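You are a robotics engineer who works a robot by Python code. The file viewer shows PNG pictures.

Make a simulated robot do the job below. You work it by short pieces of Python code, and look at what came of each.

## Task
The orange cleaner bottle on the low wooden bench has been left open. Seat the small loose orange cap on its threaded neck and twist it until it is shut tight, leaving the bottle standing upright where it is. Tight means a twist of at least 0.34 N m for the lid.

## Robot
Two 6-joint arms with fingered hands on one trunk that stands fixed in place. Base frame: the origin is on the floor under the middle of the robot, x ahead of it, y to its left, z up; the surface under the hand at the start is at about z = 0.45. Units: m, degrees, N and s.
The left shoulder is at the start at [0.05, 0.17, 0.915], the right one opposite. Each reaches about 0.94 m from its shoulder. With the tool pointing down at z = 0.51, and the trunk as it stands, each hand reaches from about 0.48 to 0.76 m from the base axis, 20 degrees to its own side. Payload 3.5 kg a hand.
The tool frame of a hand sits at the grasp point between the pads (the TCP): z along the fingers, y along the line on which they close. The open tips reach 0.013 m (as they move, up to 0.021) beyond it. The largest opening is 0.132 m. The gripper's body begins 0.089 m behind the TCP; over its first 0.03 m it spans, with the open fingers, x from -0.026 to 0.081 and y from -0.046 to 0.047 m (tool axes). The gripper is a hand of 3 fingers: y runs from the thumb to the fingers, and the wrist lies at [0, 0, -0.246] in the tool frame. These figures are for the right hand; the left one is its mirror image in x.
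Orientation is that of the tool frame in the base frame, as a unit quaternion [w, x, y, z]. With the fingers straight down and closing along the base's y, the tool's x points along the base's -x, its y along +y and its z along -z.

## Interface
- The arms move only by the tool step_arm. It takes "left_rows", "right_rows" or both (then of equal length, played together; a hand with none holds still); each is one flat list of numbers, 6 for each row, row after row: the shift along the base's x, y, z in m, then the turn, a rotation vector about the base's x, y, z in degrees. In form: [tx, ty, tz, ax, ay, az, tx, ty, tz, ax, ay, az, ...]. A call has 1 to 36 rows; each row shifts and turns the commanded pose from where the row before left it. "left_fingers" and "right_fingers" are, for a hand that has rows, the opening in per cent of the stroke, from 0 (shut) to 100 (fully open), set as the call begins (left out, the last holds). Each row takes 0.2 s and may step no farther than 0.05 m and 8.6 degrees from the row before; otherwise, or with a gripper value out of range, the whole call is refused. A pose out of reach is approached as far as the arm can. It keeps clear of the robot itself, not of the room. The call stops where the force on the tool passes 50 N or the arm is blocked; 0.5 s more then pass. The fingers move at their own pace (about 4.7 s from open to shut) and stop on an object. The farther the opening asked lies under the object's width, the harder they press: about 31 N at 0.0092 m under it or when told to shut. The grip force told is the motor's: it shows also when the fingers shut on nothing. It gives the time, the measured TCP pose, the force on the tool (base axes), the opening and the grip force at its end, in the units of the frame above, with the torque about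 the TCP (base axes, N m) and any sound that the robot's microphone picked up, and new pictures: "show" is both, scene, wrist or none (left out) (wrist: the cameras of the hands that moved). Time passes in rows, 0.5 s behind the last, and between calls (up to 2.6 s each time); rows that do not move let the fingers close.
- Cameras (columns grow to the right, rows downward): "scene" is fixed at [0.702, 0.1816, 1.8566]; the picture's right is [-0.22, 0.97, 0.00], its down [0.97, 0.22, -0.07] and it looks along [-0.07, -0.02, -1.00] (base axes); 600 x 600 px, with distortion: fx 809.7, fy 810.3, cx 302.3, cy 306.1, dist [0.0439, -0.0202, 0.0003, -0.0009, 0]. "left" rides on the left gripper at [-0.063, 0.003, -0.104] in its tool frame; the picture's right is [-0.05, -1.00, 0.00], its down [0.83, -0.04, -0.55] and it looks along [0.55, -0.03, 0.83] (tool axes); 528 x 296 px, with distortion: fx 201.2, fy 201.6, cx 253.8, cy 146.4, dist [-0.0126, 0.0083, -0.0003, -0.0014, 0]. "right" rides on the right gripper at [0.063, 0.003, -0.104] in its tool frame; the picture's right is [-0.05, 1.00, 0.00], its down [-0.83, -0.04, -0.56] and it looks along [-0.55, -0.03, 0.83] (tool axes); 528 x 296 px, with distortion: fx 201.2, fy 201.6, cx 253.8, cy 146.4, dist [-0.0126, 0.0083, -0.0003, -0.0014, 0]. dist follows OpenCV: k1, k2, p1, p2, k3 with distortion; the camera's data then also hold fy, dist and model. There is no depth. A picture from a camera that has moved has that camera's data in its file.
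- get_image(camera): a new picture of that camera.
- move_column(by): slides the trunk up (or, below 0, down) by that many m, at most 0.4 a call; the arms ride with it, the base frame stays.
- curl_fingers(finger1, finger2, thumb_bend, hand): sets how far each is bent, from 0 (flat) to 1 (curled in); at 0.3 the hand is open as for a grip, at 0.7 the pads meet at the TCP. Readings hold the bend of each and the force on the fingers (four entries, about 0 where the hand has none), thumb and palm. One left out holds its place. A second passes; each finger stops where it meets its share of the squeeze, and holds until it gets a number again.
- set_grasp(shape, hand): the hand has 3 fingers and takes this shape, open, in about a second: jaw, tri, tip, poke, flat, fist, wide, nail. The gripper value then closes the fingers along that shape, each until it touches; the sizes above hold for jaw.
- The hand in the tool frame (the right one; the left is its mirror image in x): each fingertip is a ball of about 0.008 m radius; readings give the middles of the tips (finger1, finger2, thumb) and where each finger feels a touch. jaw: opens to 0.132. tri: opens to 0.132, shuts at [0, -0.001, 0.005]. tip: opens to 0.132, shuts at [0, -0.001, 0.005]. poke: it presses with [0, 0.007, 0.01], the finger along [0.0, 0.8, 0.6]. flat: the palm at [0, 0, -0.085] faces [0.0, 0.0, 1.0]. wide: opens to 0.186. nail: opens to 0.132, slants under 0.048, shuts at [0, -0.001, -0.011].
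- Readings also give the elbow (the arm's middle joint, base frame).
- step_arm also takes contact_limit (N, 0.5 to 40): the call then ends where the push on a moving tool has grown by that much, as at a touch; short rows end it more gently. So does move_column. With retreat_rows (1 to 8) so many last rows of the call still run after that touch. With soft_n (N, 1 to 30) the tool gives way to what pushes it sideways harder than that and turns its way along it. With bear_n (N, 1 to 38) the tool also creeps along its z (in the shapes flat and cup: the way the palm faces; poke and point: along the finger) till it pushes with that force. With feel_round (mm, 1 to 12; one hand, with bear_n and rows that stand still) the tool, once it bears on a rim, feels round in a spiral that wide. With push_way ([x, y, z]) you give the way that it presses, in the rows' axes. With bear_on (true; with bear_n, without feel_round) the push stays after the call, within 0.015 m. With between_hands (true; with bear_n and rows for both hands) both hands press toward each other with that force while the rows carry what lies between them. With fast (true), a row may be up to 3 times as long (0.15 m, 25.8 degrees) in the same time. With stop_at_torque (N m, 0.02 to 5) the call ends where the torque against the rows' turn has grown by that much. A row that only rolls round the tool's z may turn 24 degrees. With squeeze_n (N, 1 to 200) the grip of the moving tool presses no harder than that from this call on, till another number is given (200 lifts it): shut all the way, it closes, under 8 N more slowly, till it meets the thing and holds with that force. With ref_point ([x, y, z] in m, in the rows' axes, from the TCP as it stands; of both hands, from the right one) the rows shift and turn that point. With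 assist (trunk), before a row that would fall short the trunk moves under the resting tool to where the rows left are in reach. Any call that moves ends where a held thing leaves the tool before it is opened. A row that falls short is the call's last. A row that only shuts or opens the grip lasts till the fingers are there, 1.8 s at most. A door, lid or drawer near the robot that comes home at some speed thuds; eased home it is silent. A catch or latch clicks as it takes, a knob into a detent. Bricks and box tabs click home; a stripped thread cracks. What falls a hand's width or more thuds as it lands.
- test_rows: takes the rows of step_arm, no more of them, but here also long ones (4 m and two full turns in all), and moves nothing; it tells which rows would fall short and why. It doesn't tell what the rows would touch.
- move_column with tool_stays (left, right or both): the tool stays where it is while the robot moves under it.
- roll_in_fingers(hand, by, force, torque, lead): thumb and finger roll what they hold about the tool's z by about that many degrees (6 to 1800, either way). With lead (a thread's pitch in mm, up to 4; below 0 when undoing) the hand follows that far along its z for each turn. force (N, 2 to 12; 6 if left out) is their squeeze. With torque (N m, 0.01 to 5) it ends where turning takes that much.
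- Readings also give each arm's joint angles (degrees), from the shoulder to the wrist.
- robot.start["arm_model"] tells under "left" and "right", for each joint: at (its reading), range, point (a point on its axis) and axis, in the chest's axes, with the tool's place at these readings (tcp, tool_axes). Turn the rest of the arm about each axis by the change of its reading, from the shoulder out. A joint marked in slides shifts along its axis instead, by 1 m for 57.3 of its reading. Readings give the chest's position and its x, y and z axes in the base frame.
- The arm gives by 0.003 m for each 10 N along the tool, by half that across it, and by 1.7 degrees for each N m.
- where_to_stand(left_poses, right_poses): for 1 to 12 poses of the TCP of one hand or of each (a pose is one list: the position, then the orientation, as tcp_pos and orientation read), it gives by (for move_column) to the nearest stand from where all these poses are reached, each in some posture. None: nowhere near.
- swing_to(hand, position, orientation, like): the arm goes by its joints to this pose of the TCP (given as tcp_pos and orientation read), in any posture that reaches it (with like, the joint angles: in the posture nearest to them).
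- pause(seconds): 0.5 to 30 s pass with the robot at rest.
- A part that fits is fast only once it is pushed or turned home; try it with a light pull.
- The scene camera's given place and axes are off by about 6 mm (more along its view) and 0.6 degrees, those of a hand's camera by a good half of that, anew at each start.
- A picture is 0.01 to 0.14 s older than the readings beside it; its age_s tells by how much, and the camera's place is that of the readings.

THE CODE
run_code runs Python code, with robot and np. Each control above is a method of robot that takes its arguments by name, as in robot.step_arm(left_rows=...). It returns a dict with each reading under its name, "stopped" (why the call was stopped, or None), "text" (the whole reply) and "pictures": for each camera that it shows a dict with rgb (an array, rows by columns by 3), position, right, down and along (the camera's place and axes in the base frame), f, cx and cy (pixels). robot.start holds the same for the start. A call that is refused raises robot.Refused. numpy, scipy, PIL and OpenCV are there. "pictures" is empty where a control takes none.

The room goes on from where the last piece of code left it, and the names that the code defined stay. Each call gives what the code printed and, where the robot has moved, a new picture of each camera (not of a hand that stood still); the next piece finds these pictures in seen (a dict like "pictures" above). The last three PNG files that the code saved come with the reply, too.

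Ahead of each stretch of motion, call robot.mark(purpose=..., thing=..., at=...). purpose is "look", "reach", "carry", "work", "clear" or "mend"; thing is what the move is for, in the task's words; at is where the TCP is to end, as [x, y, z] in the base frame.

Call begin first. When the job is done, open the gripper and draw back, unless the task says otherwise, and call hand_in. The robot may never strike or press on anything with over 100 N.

Request:
begin()

```text
The code runs in /workdir/runs/start0.
time: 0.0
left_tcp_pos: [0.5538, 0.3419, 0.9223]
left_orientation: [0.002, 0.0, 1.0, 0.001]
left_force: [0.1, 0.2, 0.4]
left_ft_torque: [0.01, 0.01, 0.0]
left_opening: 0.1319
left_gripper_force: 0.1
left_shape: jaw
left_bend: [0.3, 0.3, 0.3]
left_finger forces: [0.0, 0.1, 0.1, 0.0, 0.0, 0.0]
left_fingertips: [[-0.0119, 0.0742, 0.0054], [0.0117, 0.0739, 0.0047], [0.0003, -0.0749, 0.0039]]
left_joint angles: [18.8, 115.5, 0.0, 9.6, 0.0, -115.2, 71.1]
left_elbow: [0.4675, 0.3123, 1.1249]
right_tcp_pos: [0.6442, -0.1807, 0.8985]
right_orientation: [0.0, 0.0, 1.0, 0.0]
right_force: [1.0, 0.2, 0.9]
right_ft_torque: [0.02, -0.01, 0.0]
right_opening: 0.1321
right_gripper_force: 0.0
right_shape: jaw
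right_bend: [0.3, 0.3, 0.3]
right_finger forces: [0.1, 0.0, 0.0, 0.0, 0.0, 0.1]
right_fingertips: [[0.0121, 0.0738, 0.005], [-0.0115, 0.074, 0.0049], [0.0006, -0.0745, 0.0042]]
right_joint angles: [1.0, 111.2, 0.0, 12.5, 0.0, -111.1, -91.0]
right_elbow: [0.554, -0.1795, 1.1073]
trunk travel left (down, up): [-0.4, 0.31]
chest position: [-0.0001, 0.0002, 0.9153]
chest axes: [[1.0, -0.0002, -0.0002], [0.0002, 1.0, -0.0002], [0.0002, 0.0002, 1.0]]
at 0 s; pictures: scene, right, left
```

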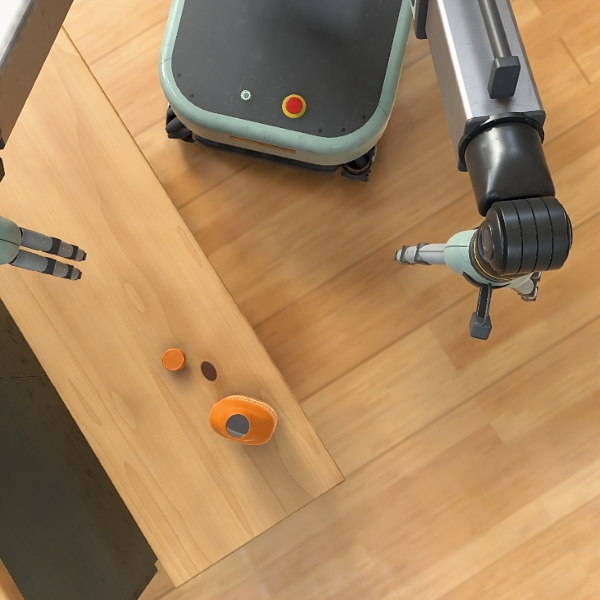

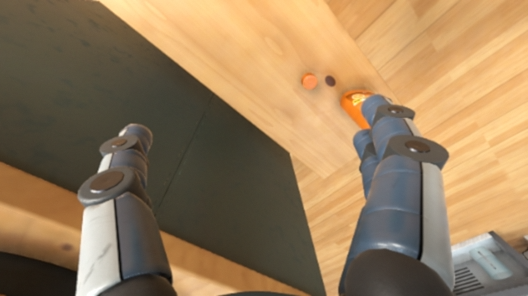

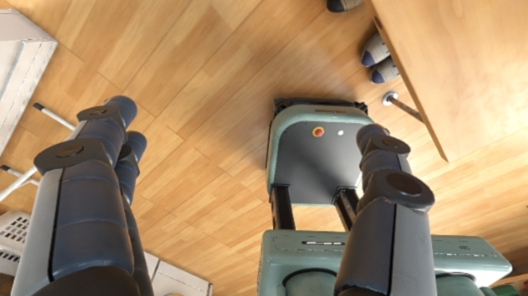

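```python
import numpy as np, cv2
from PIL import Image
s=robot.start
print(s.keys())
for k,v in s['pictures'].items():
    print(k,{a:(b if a!='rgb' else b.shape) for a,b in v.items()})
print(s['arm_model'])
def crop(p,box,sc,name):
    im=Image.fromarray(np.asarray(p['rgb']).astype(np.uint8)).crop(box)
    im=im.resize((im.width*sc,im.height*sc),Image.BICUBIC); im.save(name)
crop(s['pictures']['scene'],(150,330,300,470),6,'a.png')
crop(s['pictures']['right'],(280,50,420,150),7,'b.png')
```

```text
dict_keys(['stopped', 'text', 'time', 'left_tcp_pos', 'left_orientation', 'left_force', 'left_ft_torque', 'left_opening', 'left_gripper_force', 'left_shape', 'left_bend', 'left_finger forces', 'left_fingertips', 'left_joint angles', 'left_elbow', 'right_tcp_pos', 'right_orientation', 'right_force', 'right_ft_torque', 'right_opening', 'right_gripper_force', 'right_shape', 'right_bend', 'right_finger forces', 'right_fingertips', 'right_joint angles', 'right_elbow', 'trunk travel left (down, up)', 'chest position', 'chest axes', 'pictures', 'arm_model'])
scene {'position': array([0.702 , 0.1816, 1.8566]), 'right': array([-0.2246,  0.9744,  0.    ]), 'down': array([ 0.9721,  0.2241, -0.069 ]), 'along': array([-0.0673, -0.0155, -0.9976]), 'f': 809.7, 'cx': 302.3, 'cy': 306.1, 'fy': 810.3, 'dist': array([ 0.0439, -0.0202,  0.0003, -0.0009,  0.    ]), 'model': 'radial', 'age_s': 0.034, 'rgb': (600, 600, 3)}
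right {'position': array([ 0.5807, -0.1763,  1.0014]), 'right': array([ 5.240e-02,  9.986e-01, -3.000e-04]), 'down': array([ 0.8311, -0.0434,  0.5546]), 'along': array([ 0.5538, -0.0293, -0.8322]), 'f': 201.2, 'cx': 253.8, 'cy': 146.4, 'fy': 201.6, 'dist': array([-0.0126,  0.0083, -0.0003, -0.0014,  0.    ]), 'model': 'radial', 'age_s': 0.045, 'rgb': (296, 528, 3)}
left {'position': array([0.6171, 0.3442, 1.0256]), 'right': array([ 5.130e-02, -9.987e-01, -8.000e-04]), 'down': array([-0.8339, -0.0433,  0.5502]), 'along': array([-0.5495, -0.0276, -0.8351]), 'f': 201.2, 'cx': 253.8, 'cy': 146.4, 'fy': 201.6, 'dist': array([-0.0126,  0.0083, -0.0003, -0.0014,  0.    ]), 'model': 'radial', 'age_s': 0.047, 'rgb': (296, 528, 3)}
{'left': {'at': [18.84, 115.52, 0.01, 9.61, 0.0, -115.17, 71.14], 'range': [[-107.0, 107.0], [38.0, 138.0], [0.0, 0.0], [0.0, 16.0], [-164.0, 164.0], [-115.0, 115.0], [-172.0, 172.0]], 'point': [[0.0498, 0.1699, -0.1293], [0.0498, 0.1698, 0.0007], [0.306, 0.2573, 0.1301], [0.4662, 0.3119, 0.211], [0.4662, 0.3119, 0.211], [0.5516, 0.3411, 0.2541], [0.552, 0.3412, 0.1891]], 'axis': [[-0.0002, -0.0002, 1.0], [0.323, -0.9464, -0.0001], [0.0, 0.0, 0.0], [0.854, 0.2914, 0.4311], [-0.854, -0.2914, -0.4311], [0.323, -0.9464, -0.0001], [-0.006, -0.0022, 1.0]], 'slides': [False, False, False, True, False, False, False], 'tcp': [0.5531, 0.3416, 0.0077], 'tool_axes': [[-1.0, 0.0002, -0.006], [0.0002, 1.0, 0.0022], [0.006, 0.0022, -1.0]]}, 'right': {'at': [1.04, 111.15, 0.0, 12.47, 0.0, -111.15, -91.03], 'range': [[-107.0, 107.0], [38.0, 138.0], [0.0, 0.0], [0.0, 16.0], [-164.0, 164.0], [-115.0, 115.0], [-172.0, 172.0]], 'point': [[0.0498, -0.1701, -0.1293], [0.0498, -0.1702, 0.0007], [0.3295, -0.1753, 0.109], [0.5511, -0.1793, 0.1948], [0.5511, -0.1793, 0.1948], [0.6443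, -0.181, 0.2309], [0.6443, -0.181, 0.1659]], 'axis': [[0.0002, 0.0002, -1.0], [-0.0182, -0.9998, -0.0002], [0.0, 0.0, 0.0], [0.9324, -0.0171, 0.3611], [0.9324, -0.0171, 0.3611], [-0.0182, -0.9998, -0.0001], [0.0003, 0.0001, -1.0]], 'slides': [False, False, False, True, False, False, False], 'tcp': [0.6444, -0.181, -0.0154], 'tool_axes': [[-1.0, 0.0002, -0.0003], [0.0002, 1.0, 0.0001], [0.0003, 0.0001, -1.0]]}}
at 0 s; pictures: a.png, b.png
```

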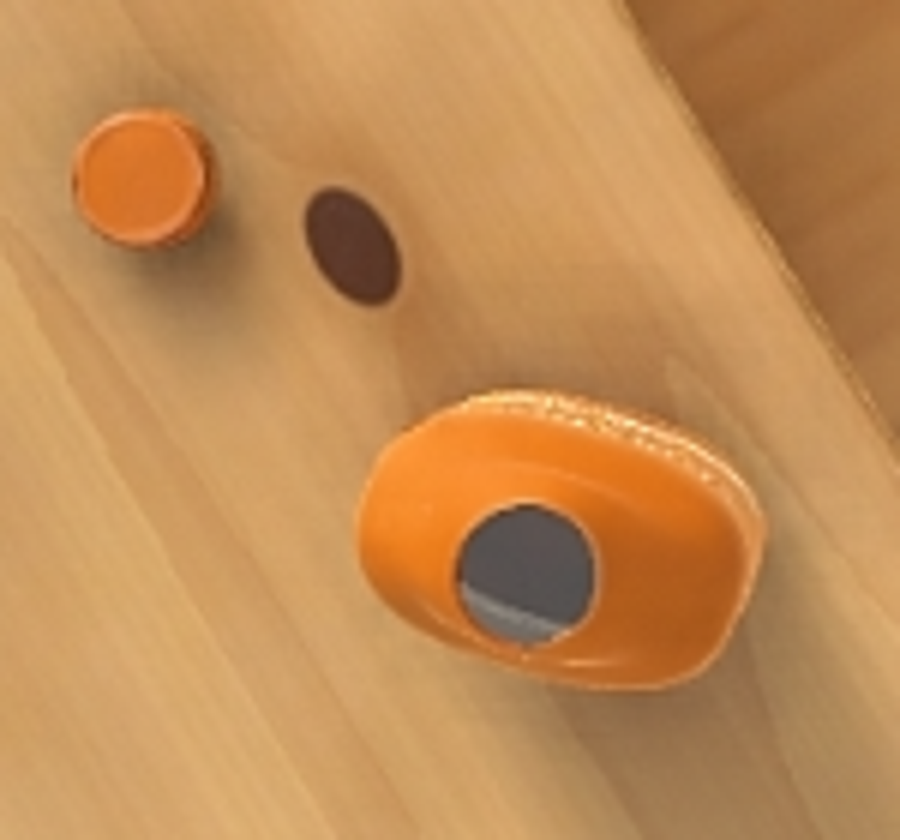

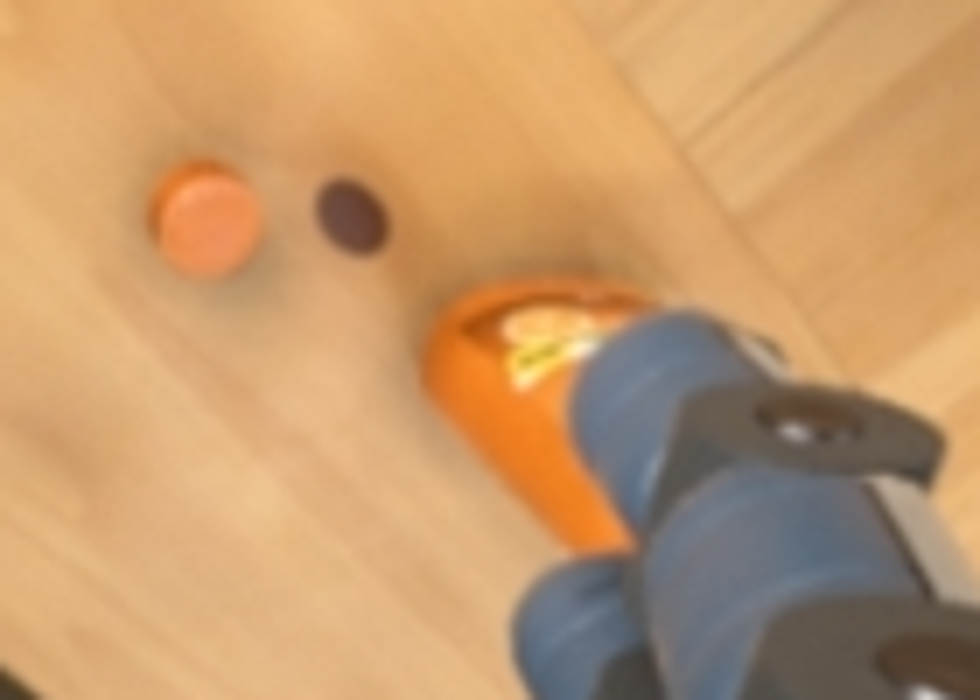

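```python
from scipy.spatial.transform import Rotation as Rot
def ray(p,u,v):
    K=np.array([[p['f'],0,p['cx']],[0,p['fy'],p['cy']],[0,0,1.]])
    x,y=cv2.undistortPoints(np.array([[[u,v]]],float),K,np.array(p['dist']))[0,0]
    d=x*np.array(p['right'])+y*np.array(p['down'])+np.array(p['along'])
    return np.array(p['position']),d/np.linalg.norm(d)
def onz(p,u,v,z):
    o,d=ray(p,u,v); return o+d*(z-o[2])/d[2]
def proj(p,X):
    X=np.atleast_2d(X)-np.array(p['position'])
    R=np.array([p['right'],p['down'],p['along']])
    K=np.array([[p['f'],0,p['cx']],[0,p['fy'],p['cy']],[0,0,1.]])
    return cv2.projectPoints((X@R.T).astype(float),np.zeros(3),np.zeros(3),K,np.array(p['dist']))[0][:,0]
def tri(rs):
    A=np.zeros((3,3));b=np.zeros(3)
    for o,d in rs:
        M=np.eye(3)-np.outer(d,d);A+=M;b+=M@o
    X=np.linalg.solve(A,b)
    return X,[np.linalg.norm(np.cross(X-o,d)) for o,d in rs]
P0=s['pictures'];S=P0['scene'];Rr=P0['right'];L=P0['left']
def c(x0,y0,sc,x,y): return (x0+x/sc-0.5,y0+y/sc-0.5)
print('knot',tri([ray(S,*c(150,330,6,353,246)),ray(Rr,*c(280,50,7,353,217))]))
print('captop',tri([ray(S,*c(150,330,6,139,178)),ray(Rr,*c(280,50,7,210,226))]))
for z in (0.45,0.47): print(z,onz(S,*c(150,330,6,139,178),z),onz(S,*c(150,330,6,353,246),z))
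print('corner',tri([ray(S,344.5,479),ray(L,448,162)]))
for z in (0.6,0.65,0.7,0.75): print(z,onz(S,*c(150,330,6,527,575),z),onz(S,*c(150,330,6,453,575),z)-onz(S,*c(150,330,6,602,575),z))
for uv in [(344.5,479),(176,587),(64,28),(0,298)]: print(onz(S,*uv,0.45))
for xy in [(420,370),(450,300),(550,275),(650,300)]: print(onz(Rr,*c(280,50,7,*xy),0.45))
crop(L,(0,0,528,296),2,'a.png');crop(Rr,(0,0,528,296),2,'b.png');crop(S,(0,0,600,600),2,'c.png')
```

```text
knot (array([0.75081918, 0.02599561, 0.43551717]), [np.float64(0.002335187603175065), np.float64(0.0023351876031750133)])
captop (array([ 0.74512284, -0.03600771,  0.4562813 ]), [np.float64(0.002137856910261237), np.float64(0.002137856910261141)])
0.45 [ 0.74712121 -0.0381719   0.45      ] [0.75234153 0.02644069 0.45      ]
0.47 [ 0.74647965 -0.03504703  0.47      ] [0.75162574 0.02864685 0.47      ]
corner (array([0.71461203, 0.30321877, 1.04387623]), [np.float64(0.1053943958115608), np.float64(0.10539439581156092)])
0.6 [0.81861026 0.10601248 0.6       ] [ 0.00852156 -0.03719106  0.        ]
0.65 [0.81397035 0.1090201  0.65      ] [ 0.00818248 -0.03571123  0.        ]
0.7 [0.80933043 0.11202772 0.7       ] [ 0.00784341 -0.03423141  0.        ]
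0.75 [0.80469052 0.11503534 0.75      ] [ 0.00750434 -0.03275158  0.        ]
[0.87983877 0.296839   0.45      ]
[1.11833607 0.05872697 0.45      ]
[ 0.22155984 -0.36136658  0.45      ]
[ 0.71089372 -0.35332278  0.45      ]
[0.80849124 0.0591973  0.45      ]
[0.77942227 0.06590116 0.45      ]
[0.77119854 0.1037669  0.45      ]
[0.78344384 0.14640258 0.45      ]
at 0 s; pictures: a.png, b.png, c.png
```

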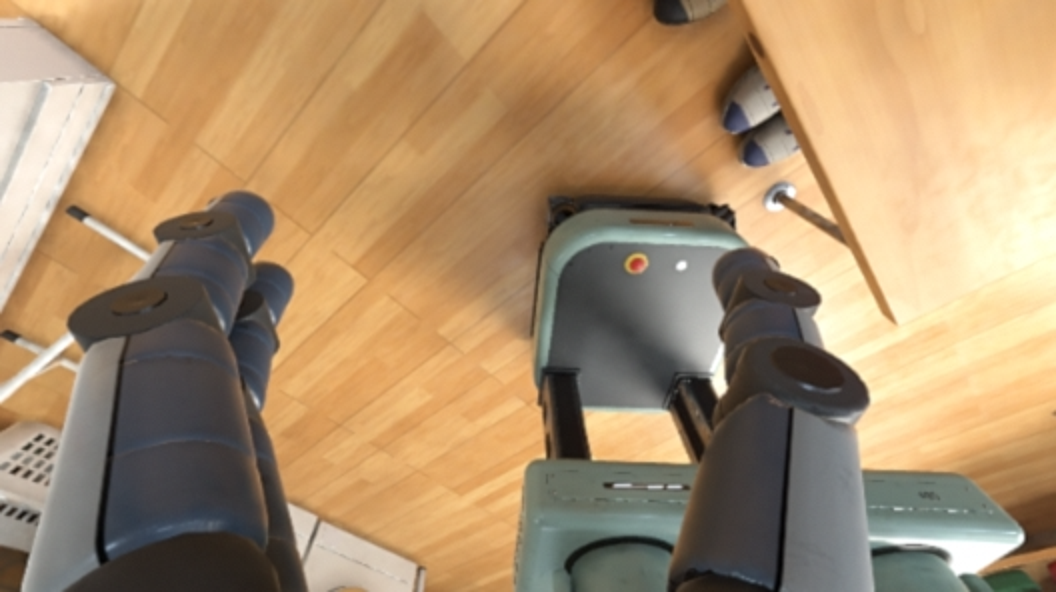

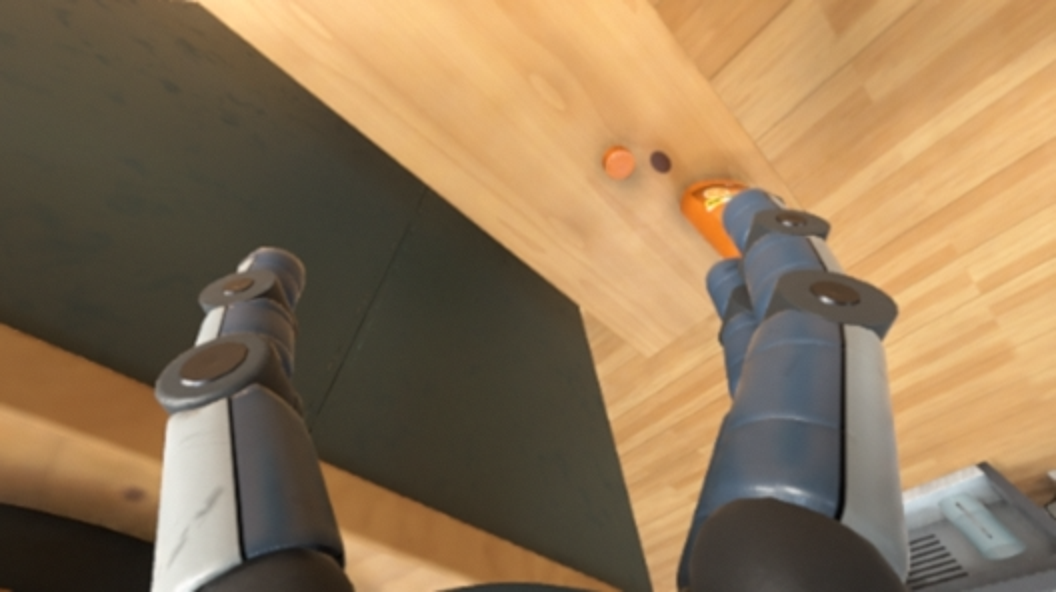

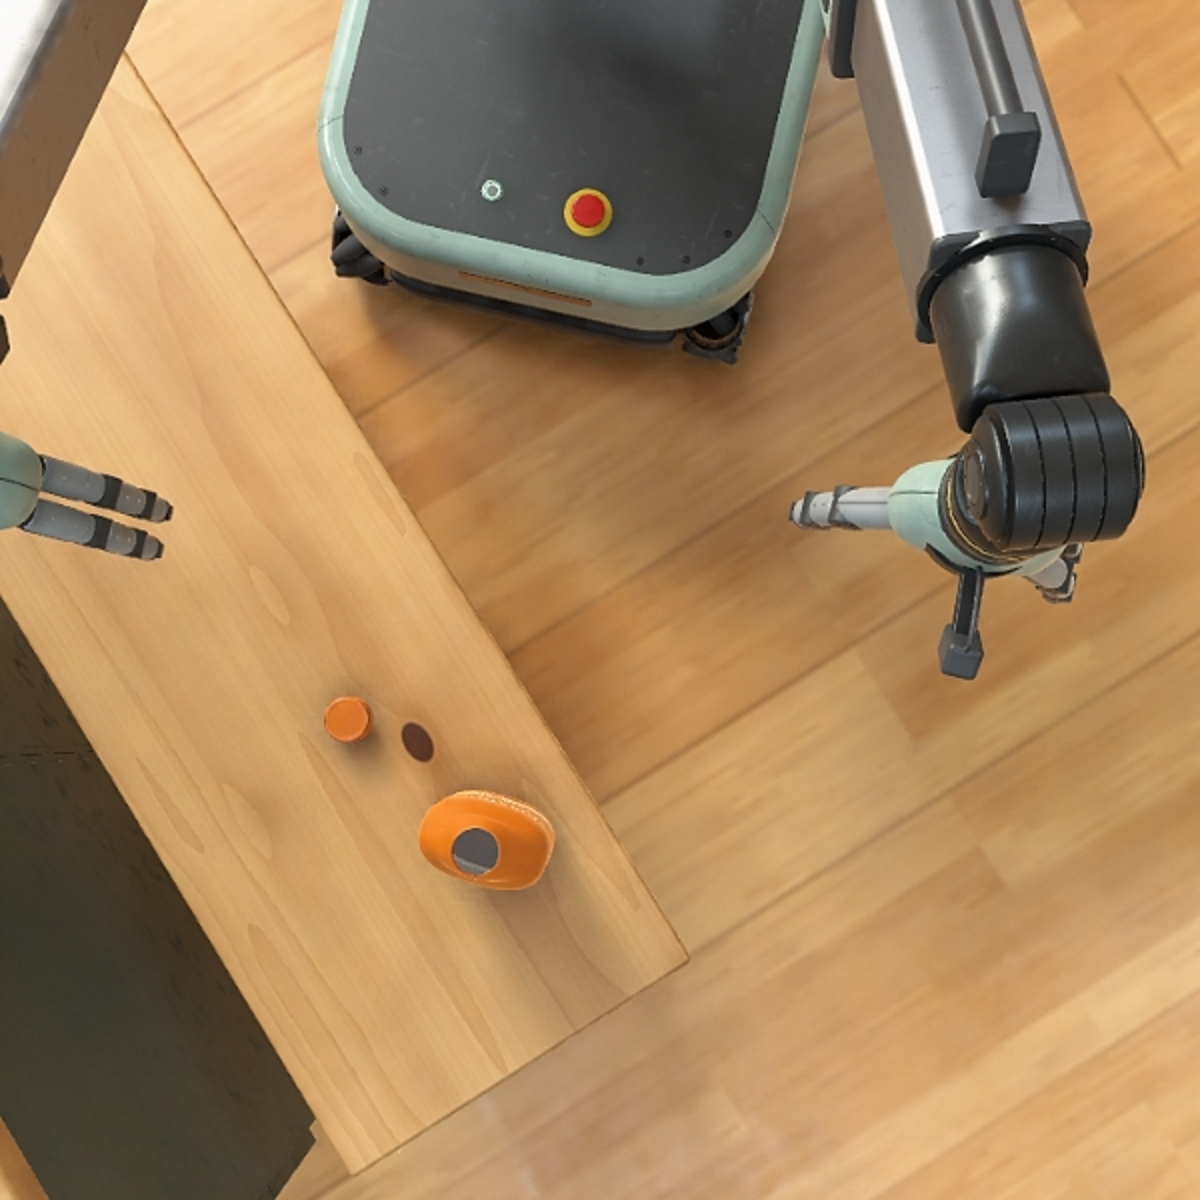

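```python
AM=s['arm_model']
def fk(hand,q,chest=np.array([0,0,0.9153])):
    m=AM[hand];p=np.array(m['tcp']);R=np.array(m['tool_axes']).T
    for i in range(6,-1,-1):
        a=np.array(m['axis'][i]);d=q[i]-m['at'][i]
        if np.linalg.norm(a)<.5: continue
        a=a/np.linalg.norm(a)
        if m['slides'][i]: p=p+a*d/57.3
        else:
            Q=Rot.from_rotvec(a*np.radians(d)).as_matrix();o=np.array(m['point'][i])
            p=o+Q@(p-o);R=Q@R
    return p+chest,Rot.from_matrix(R)
R0=Rot.from_quat([0,1,0,0])
def ori(az,tilt): return Rot.from_euler('z',az,degrees=True)*Rot.from_euler('y',-tilt,degrees=True)*R0
def wq(R): q=R.as_quat(); return [float(q[3]),float(q[0]),float(q[1]),float(q[2])]
def Rq(q): return Rot.from_quat([q[1],q[2],q[3],q[0]])
def pose(r,h): return np.array(r[h+'_tcp_pos']),Rq(r[h+'_orientation'])
def one(p0,Ra,p1,Rb): return [float(x) for x in list(np.array(p1)-p0)+list((Rb*Ra.inv()).as_rotvec(degrees=True))]
print(ori(0,30).as_matrix().round(2))
pl,Rl=pose(s,'left');pr,Rr_=pose(s,'right')
for tilt in (0,15,20,25,30,40):
    out=[]
    for az in (-70,-60,-50,-40,-30,-5,20,30,40,50,60):
        w=robot.where_to_stand(left_poses=[[0.81-0.011*np.sin(np.radians(tilt)),0.112,0.71]+wq(ori(az,tilt))])
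        out.append((az,w.get('by')))
    print(tilt,out)
print(w)
print(robot.test_rows(left_rows=one(pl,Rl,[0.742,-0.035,0.475],ori(-16,22)))['text'])
print(robot.where_to_stand(right_poses=[[0.815,0.11,0.58]+wq(ori(0,90))])['text'])
for z in (0.85,0.9): print(onz(S,0,560,z),onz(S,22,599,z),onz(Rr,0,162,z),onz(Rr,310,295,z))
```

```text
[[-0.87  0.    0.5 ]
 [ 0.    1.    0.  ]
 [-0.5   0.   -0.87]]
0 [(-70, None), (-60, None), (-50, None), (-40, None), (-30, None), (-5, None), (20, None), (30, None), (40, None), (50, None), (60, None)]
15 [(-70, None), (-60, None), (-50, None), (-40, None), (-30, None), (-5, None), (20, None), (30, None), (40, None), (50, None), (60, None)]
20 [(-70, None), (-60, None), (-50, None), (-40, None), (-30, None), (-5, None), (20, None), (30, None), (40, None), (50, None), (60, None)]
25 [(-70, None), (-60, None), (-50, None), (-40, None), (-30, None), (-5, 0.0), (20, None), (30, None), (40, None), (50, None), (60, None)]
30 [(-70, None), (-60, None), (-50, None), (-40, 0.0), (-30, 0.0), (-5, 0.0), (20, 0.0), (30, 0.0), (40, None), (50, None), (60, None)]
40 [(-70, None), (-60, None), (-50, 0.0), (-40, 0.0), (-30, 0.0), (-5, 0.0), (20, 0.0), (30, 0.0), (40, 0.0), (50, None), (60, None)]
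{'stopped': None, 'text': 'by: None', 'by': None, 'pictures': {}}
every row is in reach
left fingertips at the last pose, as now bent (base frame): [[0.774, 0.032, 0.475], [0.753, 0.039, 0.466], [0.722, -0.108, 0.471]]
by: -0.3
[ 1.01534228 -0.12066119  0.85      ] [ 1.05382842 -0.08325439  0.85      ] [ 0.68674659 -0.4228916   0.85      ] [ 1.00686887 -0.09718441  0.85      ]
[ 0.99977789 -0.10564722  0.9       ] [ 1.03635235 -0.07009849  0.9       ] [ 0.6517246  -0.34145448  0.9       ] [ 0.86612618 -0.12331241  0.9       ]
at 0 s; pictures: scene
```

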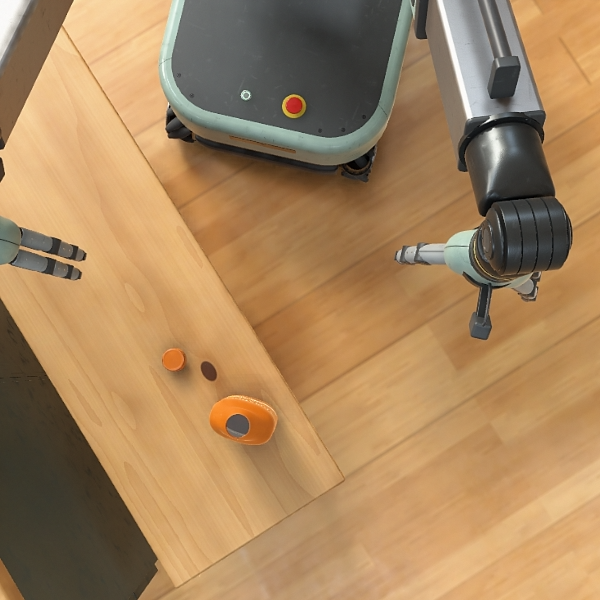

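```python
def T(**k):
    t=robot.test_rows(**k); return t['text'].split('\n')[0][:300]
for tilt in (15,18,20,22,25,30,35):
    out=[]
    for az in (-70,-60,-50,-40,-30,-5,20,30,40,50,60):
        t=T(left_rows=one(pl,Rl,[0.81-0.011*np.sin(np.radians(tilt)),0.112,0.71],ori(az,tilt)))
        if t.startswith('every'): out.append(az)
    print(tilt,out)
print(t)
for az in (0,10,20):
  for tilt in (90,80,70,60):
    print(az,tilt,T(right_rows=one(pr,Rr_,[0.815,0.11,0.58],ori(az,tilt))))
```

```text
15 [-5]
18 [-40, -30, -5, 20, 30]
20 [-40, -30, -5, 20, 30]
22 [-50, -40, -30, -5, 20, 30, 40]
25 [-50, -40, -30, -5, 20, 30, 40]
30 [-60, -50, -40, -30, -5, 20, 30, 40, 50]
35 [-60, -50, -40, -30, -5, 20, 30, 40, 50]
left hand would fall short: row 1 (row 1: joint 3 at its end (1 is at the shoulder); short by 0.011 m and 2.0 degrees; no clear posture reaches the last pose from here; it does with the tool turned by [-6.0, -11.0, -9.0] degrees about the base axes; with assist the robot looks for a place from which
0 90 every row is in reach
0 80 every row is in reach
0 70 every row is in reach
0 60 every row is in reach
10 90 every row is in reach
10 80 every row is in reach
10 70 every row is in reach
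10 60 every row is in reach
20 90 every row is in reach
20 80 every row is in reach
20 70 every row is in reach
20 60 every row is in reach
at 0 s; pictures: scene
```

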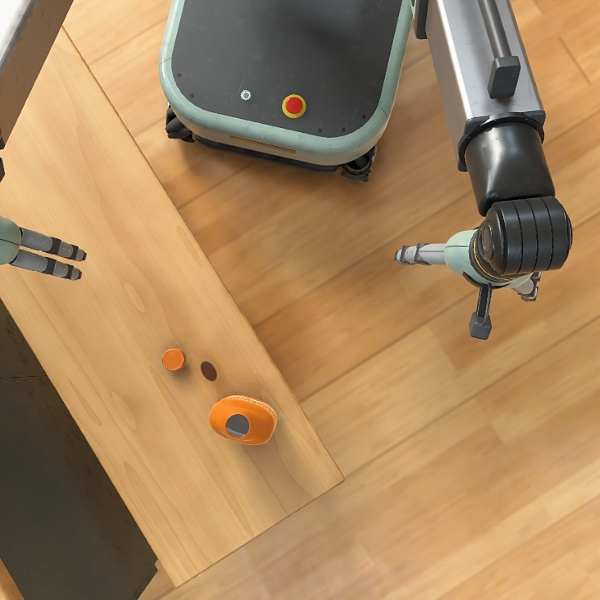

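```python
def ease(n):
    t=np.arange(n+1)/n
    return 0.6*(0.5-0.5*np.cos(np.pi*t))+0.4*t
def rows_from(ps,Rs):
    out=[]
    for i in range(1,len(ps)): out+=one(np.array(ps[i-1]),Rs[i-1],ps[i],Rs[i])
    return out
def path(p0,Ra,p1,Rb,n,via=None):
    e=ease(n);p0=np.array(p0);p1=np.array(p1)
    v=(p0+p1)/2 if via is None else np.array(via)
    ps=[(1-t)**2*p0+2*t*(1-t)*v+t*t*p1 for t in e]
    rv=(Rb*Ra.inv()).as_rotvec()
    return ps,[Rot.from_rotvec(rv*t)*Ra for t in e]
def brief(r,hs=('left','right')):
    print('stopped:',r['stopped'],'t',r['time'])
    for h in hs:
        for k in r:
            if k.startswith(h) and 'elbow' not in k: print(' ',k,r[k])
    for k in r:
        if not k.startswith(('left','right')) and k not in('text','pictures','stopped','time','chest axes'): print(' ',k,r[k])
tgt=[0.70,0.01,0.60]
rows=rows_from(*path(pl,Rl,tgt,ori(-12,22),16))
print(T(left_rows=rows))
robot.mark(purpose='reach',thing='small loose orange cap',at=[0.742,-0.035,0.475])
r=robot.step_arm(left_rows=rows,left_fingers=50,show='both')
brief(r,('left',));P1=r['pictures'];r1=r
crop(P1['left'],(0,0,528,296),3,'a.png')
```

```text
every row is in reach
stopped: None t 4.5
  left_tcp_pos [0.7002, 0.0095, 0.599]
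  left_orientation [0.189, 0.104, 0.976, -0.02]
  left_force [0.3, -0.3, -0.6]
  left_ft_torque [-0.01, 0.0, -0.03]
  left_opening 0.0662
  left_gripper_force 0.0
  left_shape jaw
  left_bend [0.5, 0.5, 0.5]
  left_finger forces [0.1, 0.1, 0.1, 0.0, 0.0, 0.1]
  left_fingertips [[-0.012, 0.0414, 0.0048], [0.0121, 0.0417, 0.005], [0.0003, -0.0419, 0.0048]]
  left_joint angles [-14.2, 81.4, 0.0, 9.4, -1.0, -59.5, 92.3]
  left joints allow a turn about the tool's z of [260.0, -80.0]
  trunk travel left (down, up) [-0.4, 0.31]
  chest position [-0.0, -0.0002, 0.9153]
at 4 s; pictures: scene, left, a.png
```

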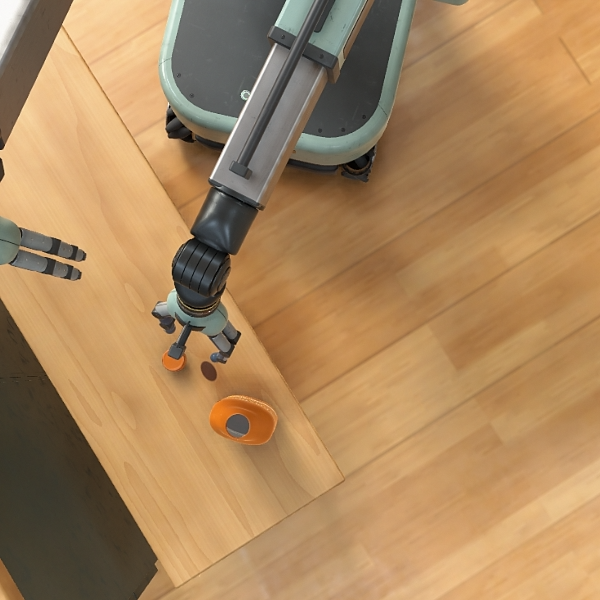

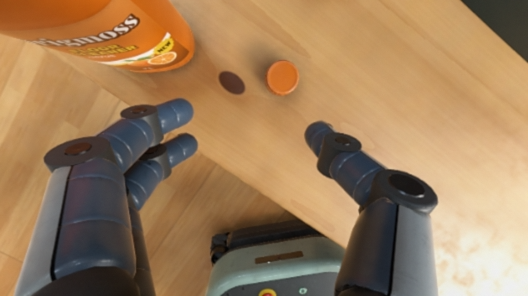

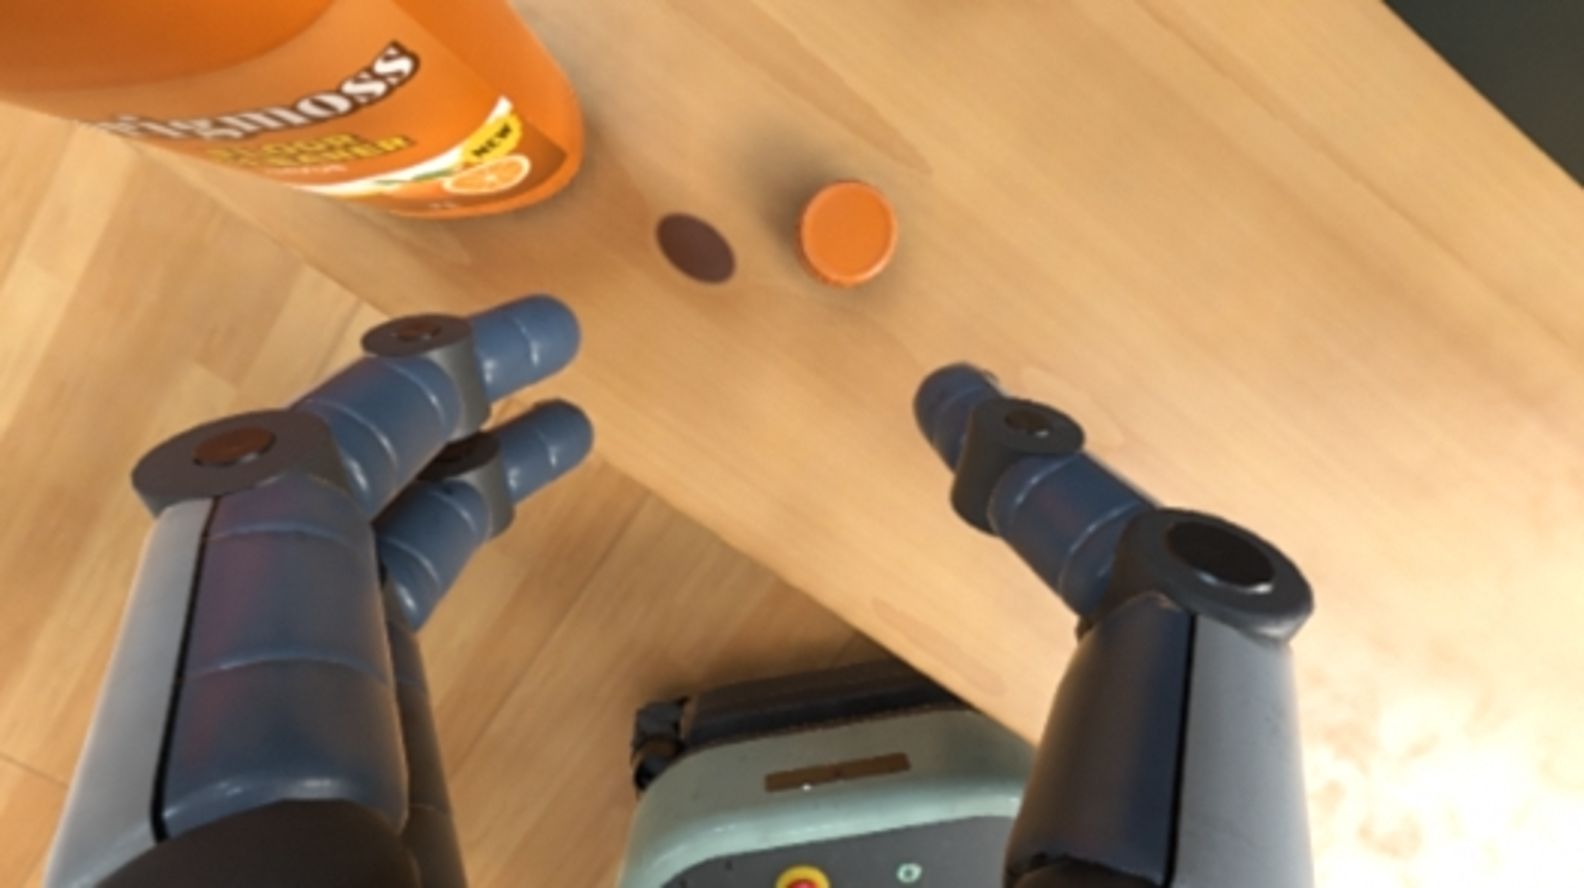

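```python
L1=P1['left']
print('knot',tri([ray(L1,*c(0,0,3,696,248)),ray(Rr,*c(280,50,7,353,217))]),tri([ray(L1,*c(0,0,3,696,248)),ray(S,*c(150,330,6,353,246))]))
print('cap',tri([ray(L1,*c(0,0,3,850,232)),ray(Rr,*c(280,50,7,210,226))]),tri([ray(L1,*c(0,0,3,850,232)),ray(S,*c(150,330,6,139,178))]))
def avg(cam,n=6):
    ps=[robot.get_image(camera=cam)['pictures'][cam] for _ in range(n)]
    p=dict(ps[-1]);p['rgb']=np.mean([np.asarray(q['rgb'],float) for q in ps],0).round().astype(np.uint8);return p
from PIL import ImageDraw
def over(p,box,sc,name,curves=(),pts=(),chan=None):
    a=np.asarray(p['rgb']).astype(np.uint8)
    im=Image.fromarray(a).crop(box);im=im.resize((im.width*sc,im.height*sc),Image.BICUBIC);d=ImageDraw.Draw(im)
    f=lambda X:[((u+.5-box[0])*sc,(v+.5-box[1])*sc) for u,v in proj(p,np.array(X))]
    for X,col in curves: d.line(f(X),fill=col,width=1)
    for X,col in pts:
        for u,v in f(X): d.ellipse([u-2,v-2,u+2,v+2],fill=col)
    im.save(name)
def circ(cn,rad,n=(0,0,1),k=60):
    n=np.array(n,float);n/=np.linalg.norm(n);a=np.cross(n,[0.3,1,0.1]);a/=np.linalg.norm(a);b=np.cross(n,a)
    t=np.linspace(0,2*np.pi,k+1);return np.array(cn)+rad*(np.outer(np.cos(t),a)+np.outer(np.sin(t),b))
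def tips(r,h):
    p,R=pose(r,h);return p+R.apply(np.array(r[h+'_fingertips']))
def tipc(r,h,p): return [(circ(t,0.008,t-p['position']),'lime') for t in tips(r,h)]
over(L1,(140,40,360,190),6,'a.png',tipc(r1,'left',L1))
over(Rr,(295,65,345,100),20,'b.png')
over(S,(155,340,225,390),16,'c.png')
```

```text
knot (array([0.75293451, 0.029853  , 0.42564965]), [np.float64(0.001477274720742587), np.float64(0.0014772747207423883)]) (array([0.75168486, 0.0269378 , 0.45210639]), [np.float64(0.0006367988546516799), np.float64(0.0006367988546517746)])
cap (array([ 0.74458518, -0.03617986,  0.45827643]), [np.float64(0.002024099540330229), np.float64(0.0020240995403301753)]) (array([ 0.74698559, -0.03780628,  0.4532083 ]), [np.float64(0.00013812565921647287), np.float64(0.00013812565921646967)])
at 4 s; pictures: a.png, b.png, c.png
```

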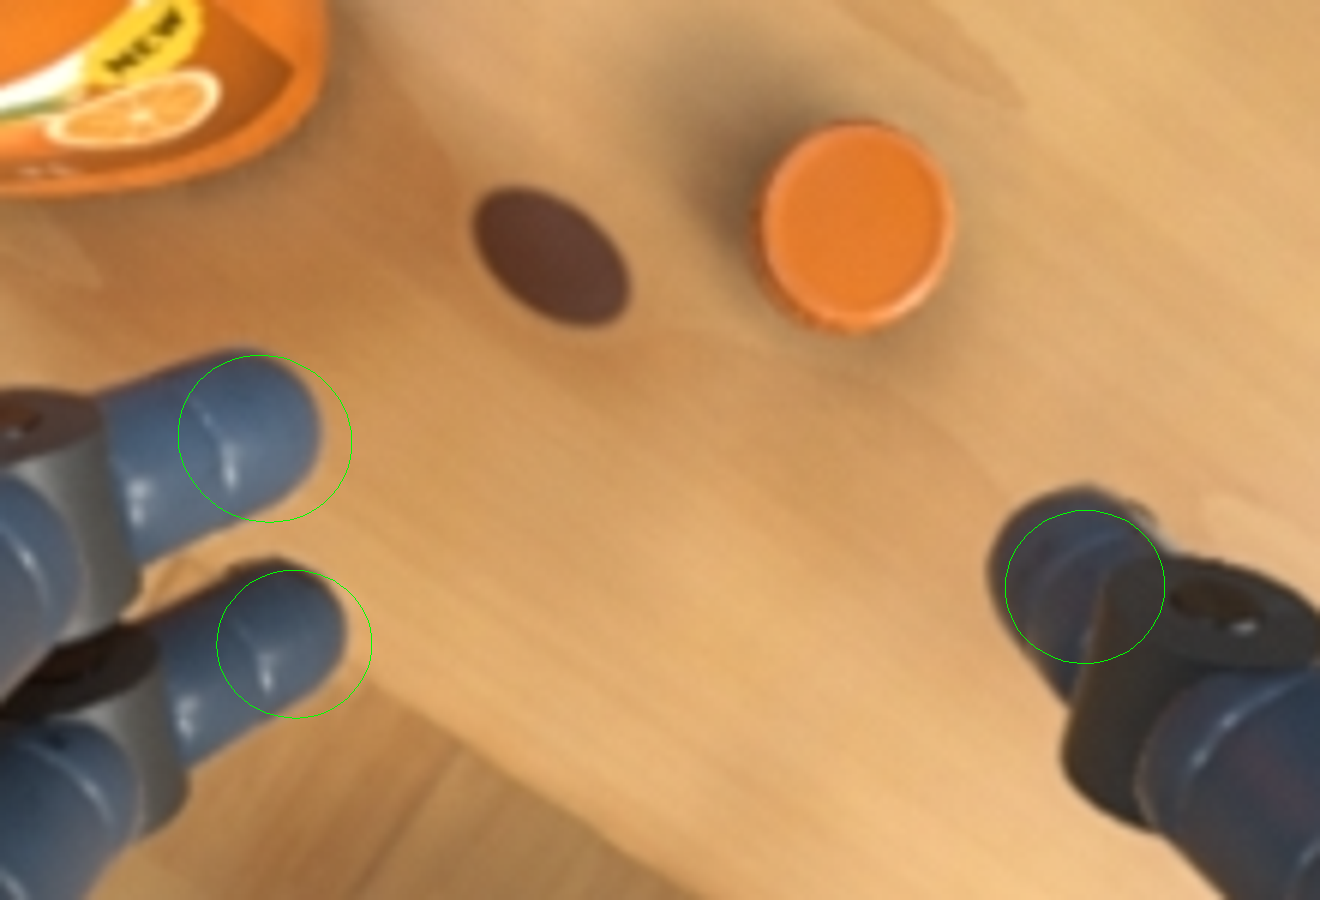

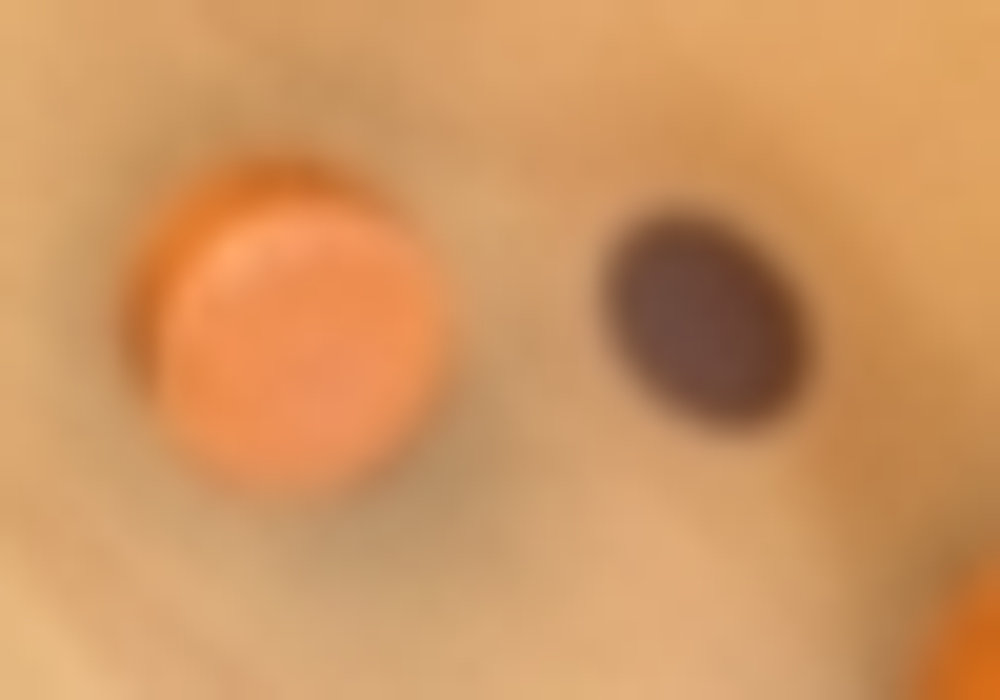

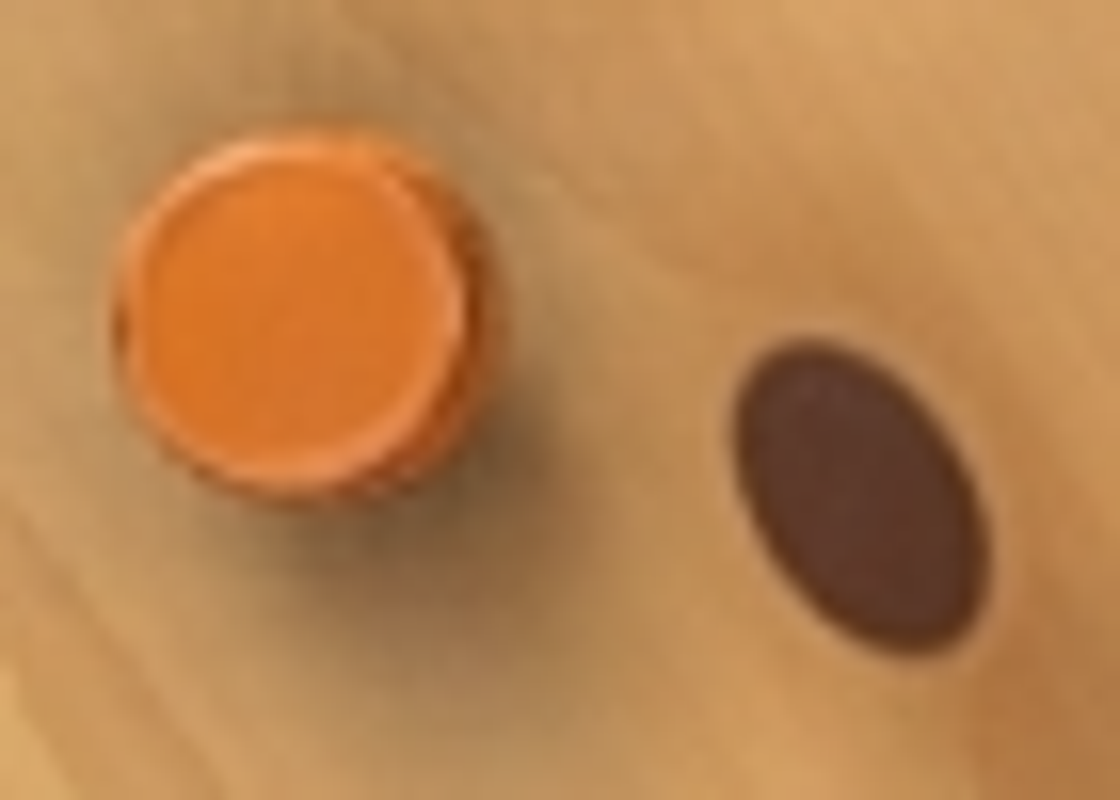

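```python
from scipy.optimize import least_squares
def corr(p,x):
    q=dict(p);B=np.array([p['right'],p['down'],p['along']])
    q['position']=np.array(p['position'])+B.T@np.array(x[:3])
    B2=(B.T@Rot.from_rotvec(x[3:6]).as_matrix()).T
    q['right'],q['down'],q['along']=B2;return q
pp,RR=pose(r1,'left')
tp=pp+RR.apply([[-0.012,0.0415,0.005],[0.012,0.0415,0.005],[0,-0.042,0.0044]])
obs=np.array([c(140,40,6,233,432),c(140,40,6,270,632),c(140,40,6,1068,566)])
f=lambda x:np.r_[(proj(corr(L1,x),tp)-obs).ravel()/0.6,x[:3]/0.003,x[3:]/0.005]
xl=least_squares(f,np.zeros(6),x_scale=0.003).x;print(xl,f(xl).round(1))
L1c=corr(L1,xl)
for z in (0.46,0.47): print(onz(L1c,*c(140,40,6,858,224),z), onz(L1c,*c(140,40,6,757,224),z)-onz(L1c,*c(140,40,6,958,224),z))
cmdL=(np.array([0.70,0.01,0.60]),ori(-12,22))
tgt=np.array([0.736,-0.036,0.515])
r=robot.step_arm(left_rows=rows_from(*path(*cmdL,tgt,ori(-15,22),5)),show='both')
cmdL=(tgt,ori(-15,22));brief(r,('left',));r2=r;P2=r['pictures']
L2=corr(P2['left'],xl)
over(L2,(120,20,360,190),6,'a.png',tipc(r2,'left',L2))
g=robot.get_image(camera='right');R2=g['pictures']['right']
over(R2,(260,20,400,130),8,'b.png',tipc(r2,'left',R2))
```

```text
[ 0.00248808  0.00114179  0.00139523 -0.00144523 -0.00023147  0.00718763] [ 0.4 -1.7  0.1  0.6 -0.4  1.3  0.8  0.4  0.5 -0.3 -0.   1.4]
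[ 0.74371919 -0.0388563   0.46      ] [0.00682767 0.04063112 0.        ]
[ 0.74272503 -0.03711678  0.47      ] [0.00656263 0.03905387 0.        ]
stopped: None t 6.0
  left_tcp_pos [0.735, -0.0379, 0.5136]
  left_orientation [0.191, 0.128, 0.973, -0.025]
  left_force [0.1, 1.1, 0.3]
  left_ft_torque [0.01, 0.01, 0.03]
  left_opening 0.0662
  left_gripper_force 0.1
  left_shape jaw
  left_bend [0.5, 0.5, 0.5]
  left_finger forces [0.0, 0.1, 0.1, 0.0, 0.0, 0.0]
  left_fingertips [[-0.012, 0.0414, 0.0048], [0.0121, 0.0417, 0.005], [0.0003, -0.0419, 0.0048]]
  left_joint angles [-17.1, 74.6, 0.0, 13.0, -1.1, -52.4, 92.5]
  left joints allow a turn about the tool's z of [260.0, -80.0]
  trunk travel left (down, up) [-0.4, 0.31]
  chest position [-0.0, -0.0002, 0.9153]
at 6 s; pictures: scene, left, a.png, b.png
```

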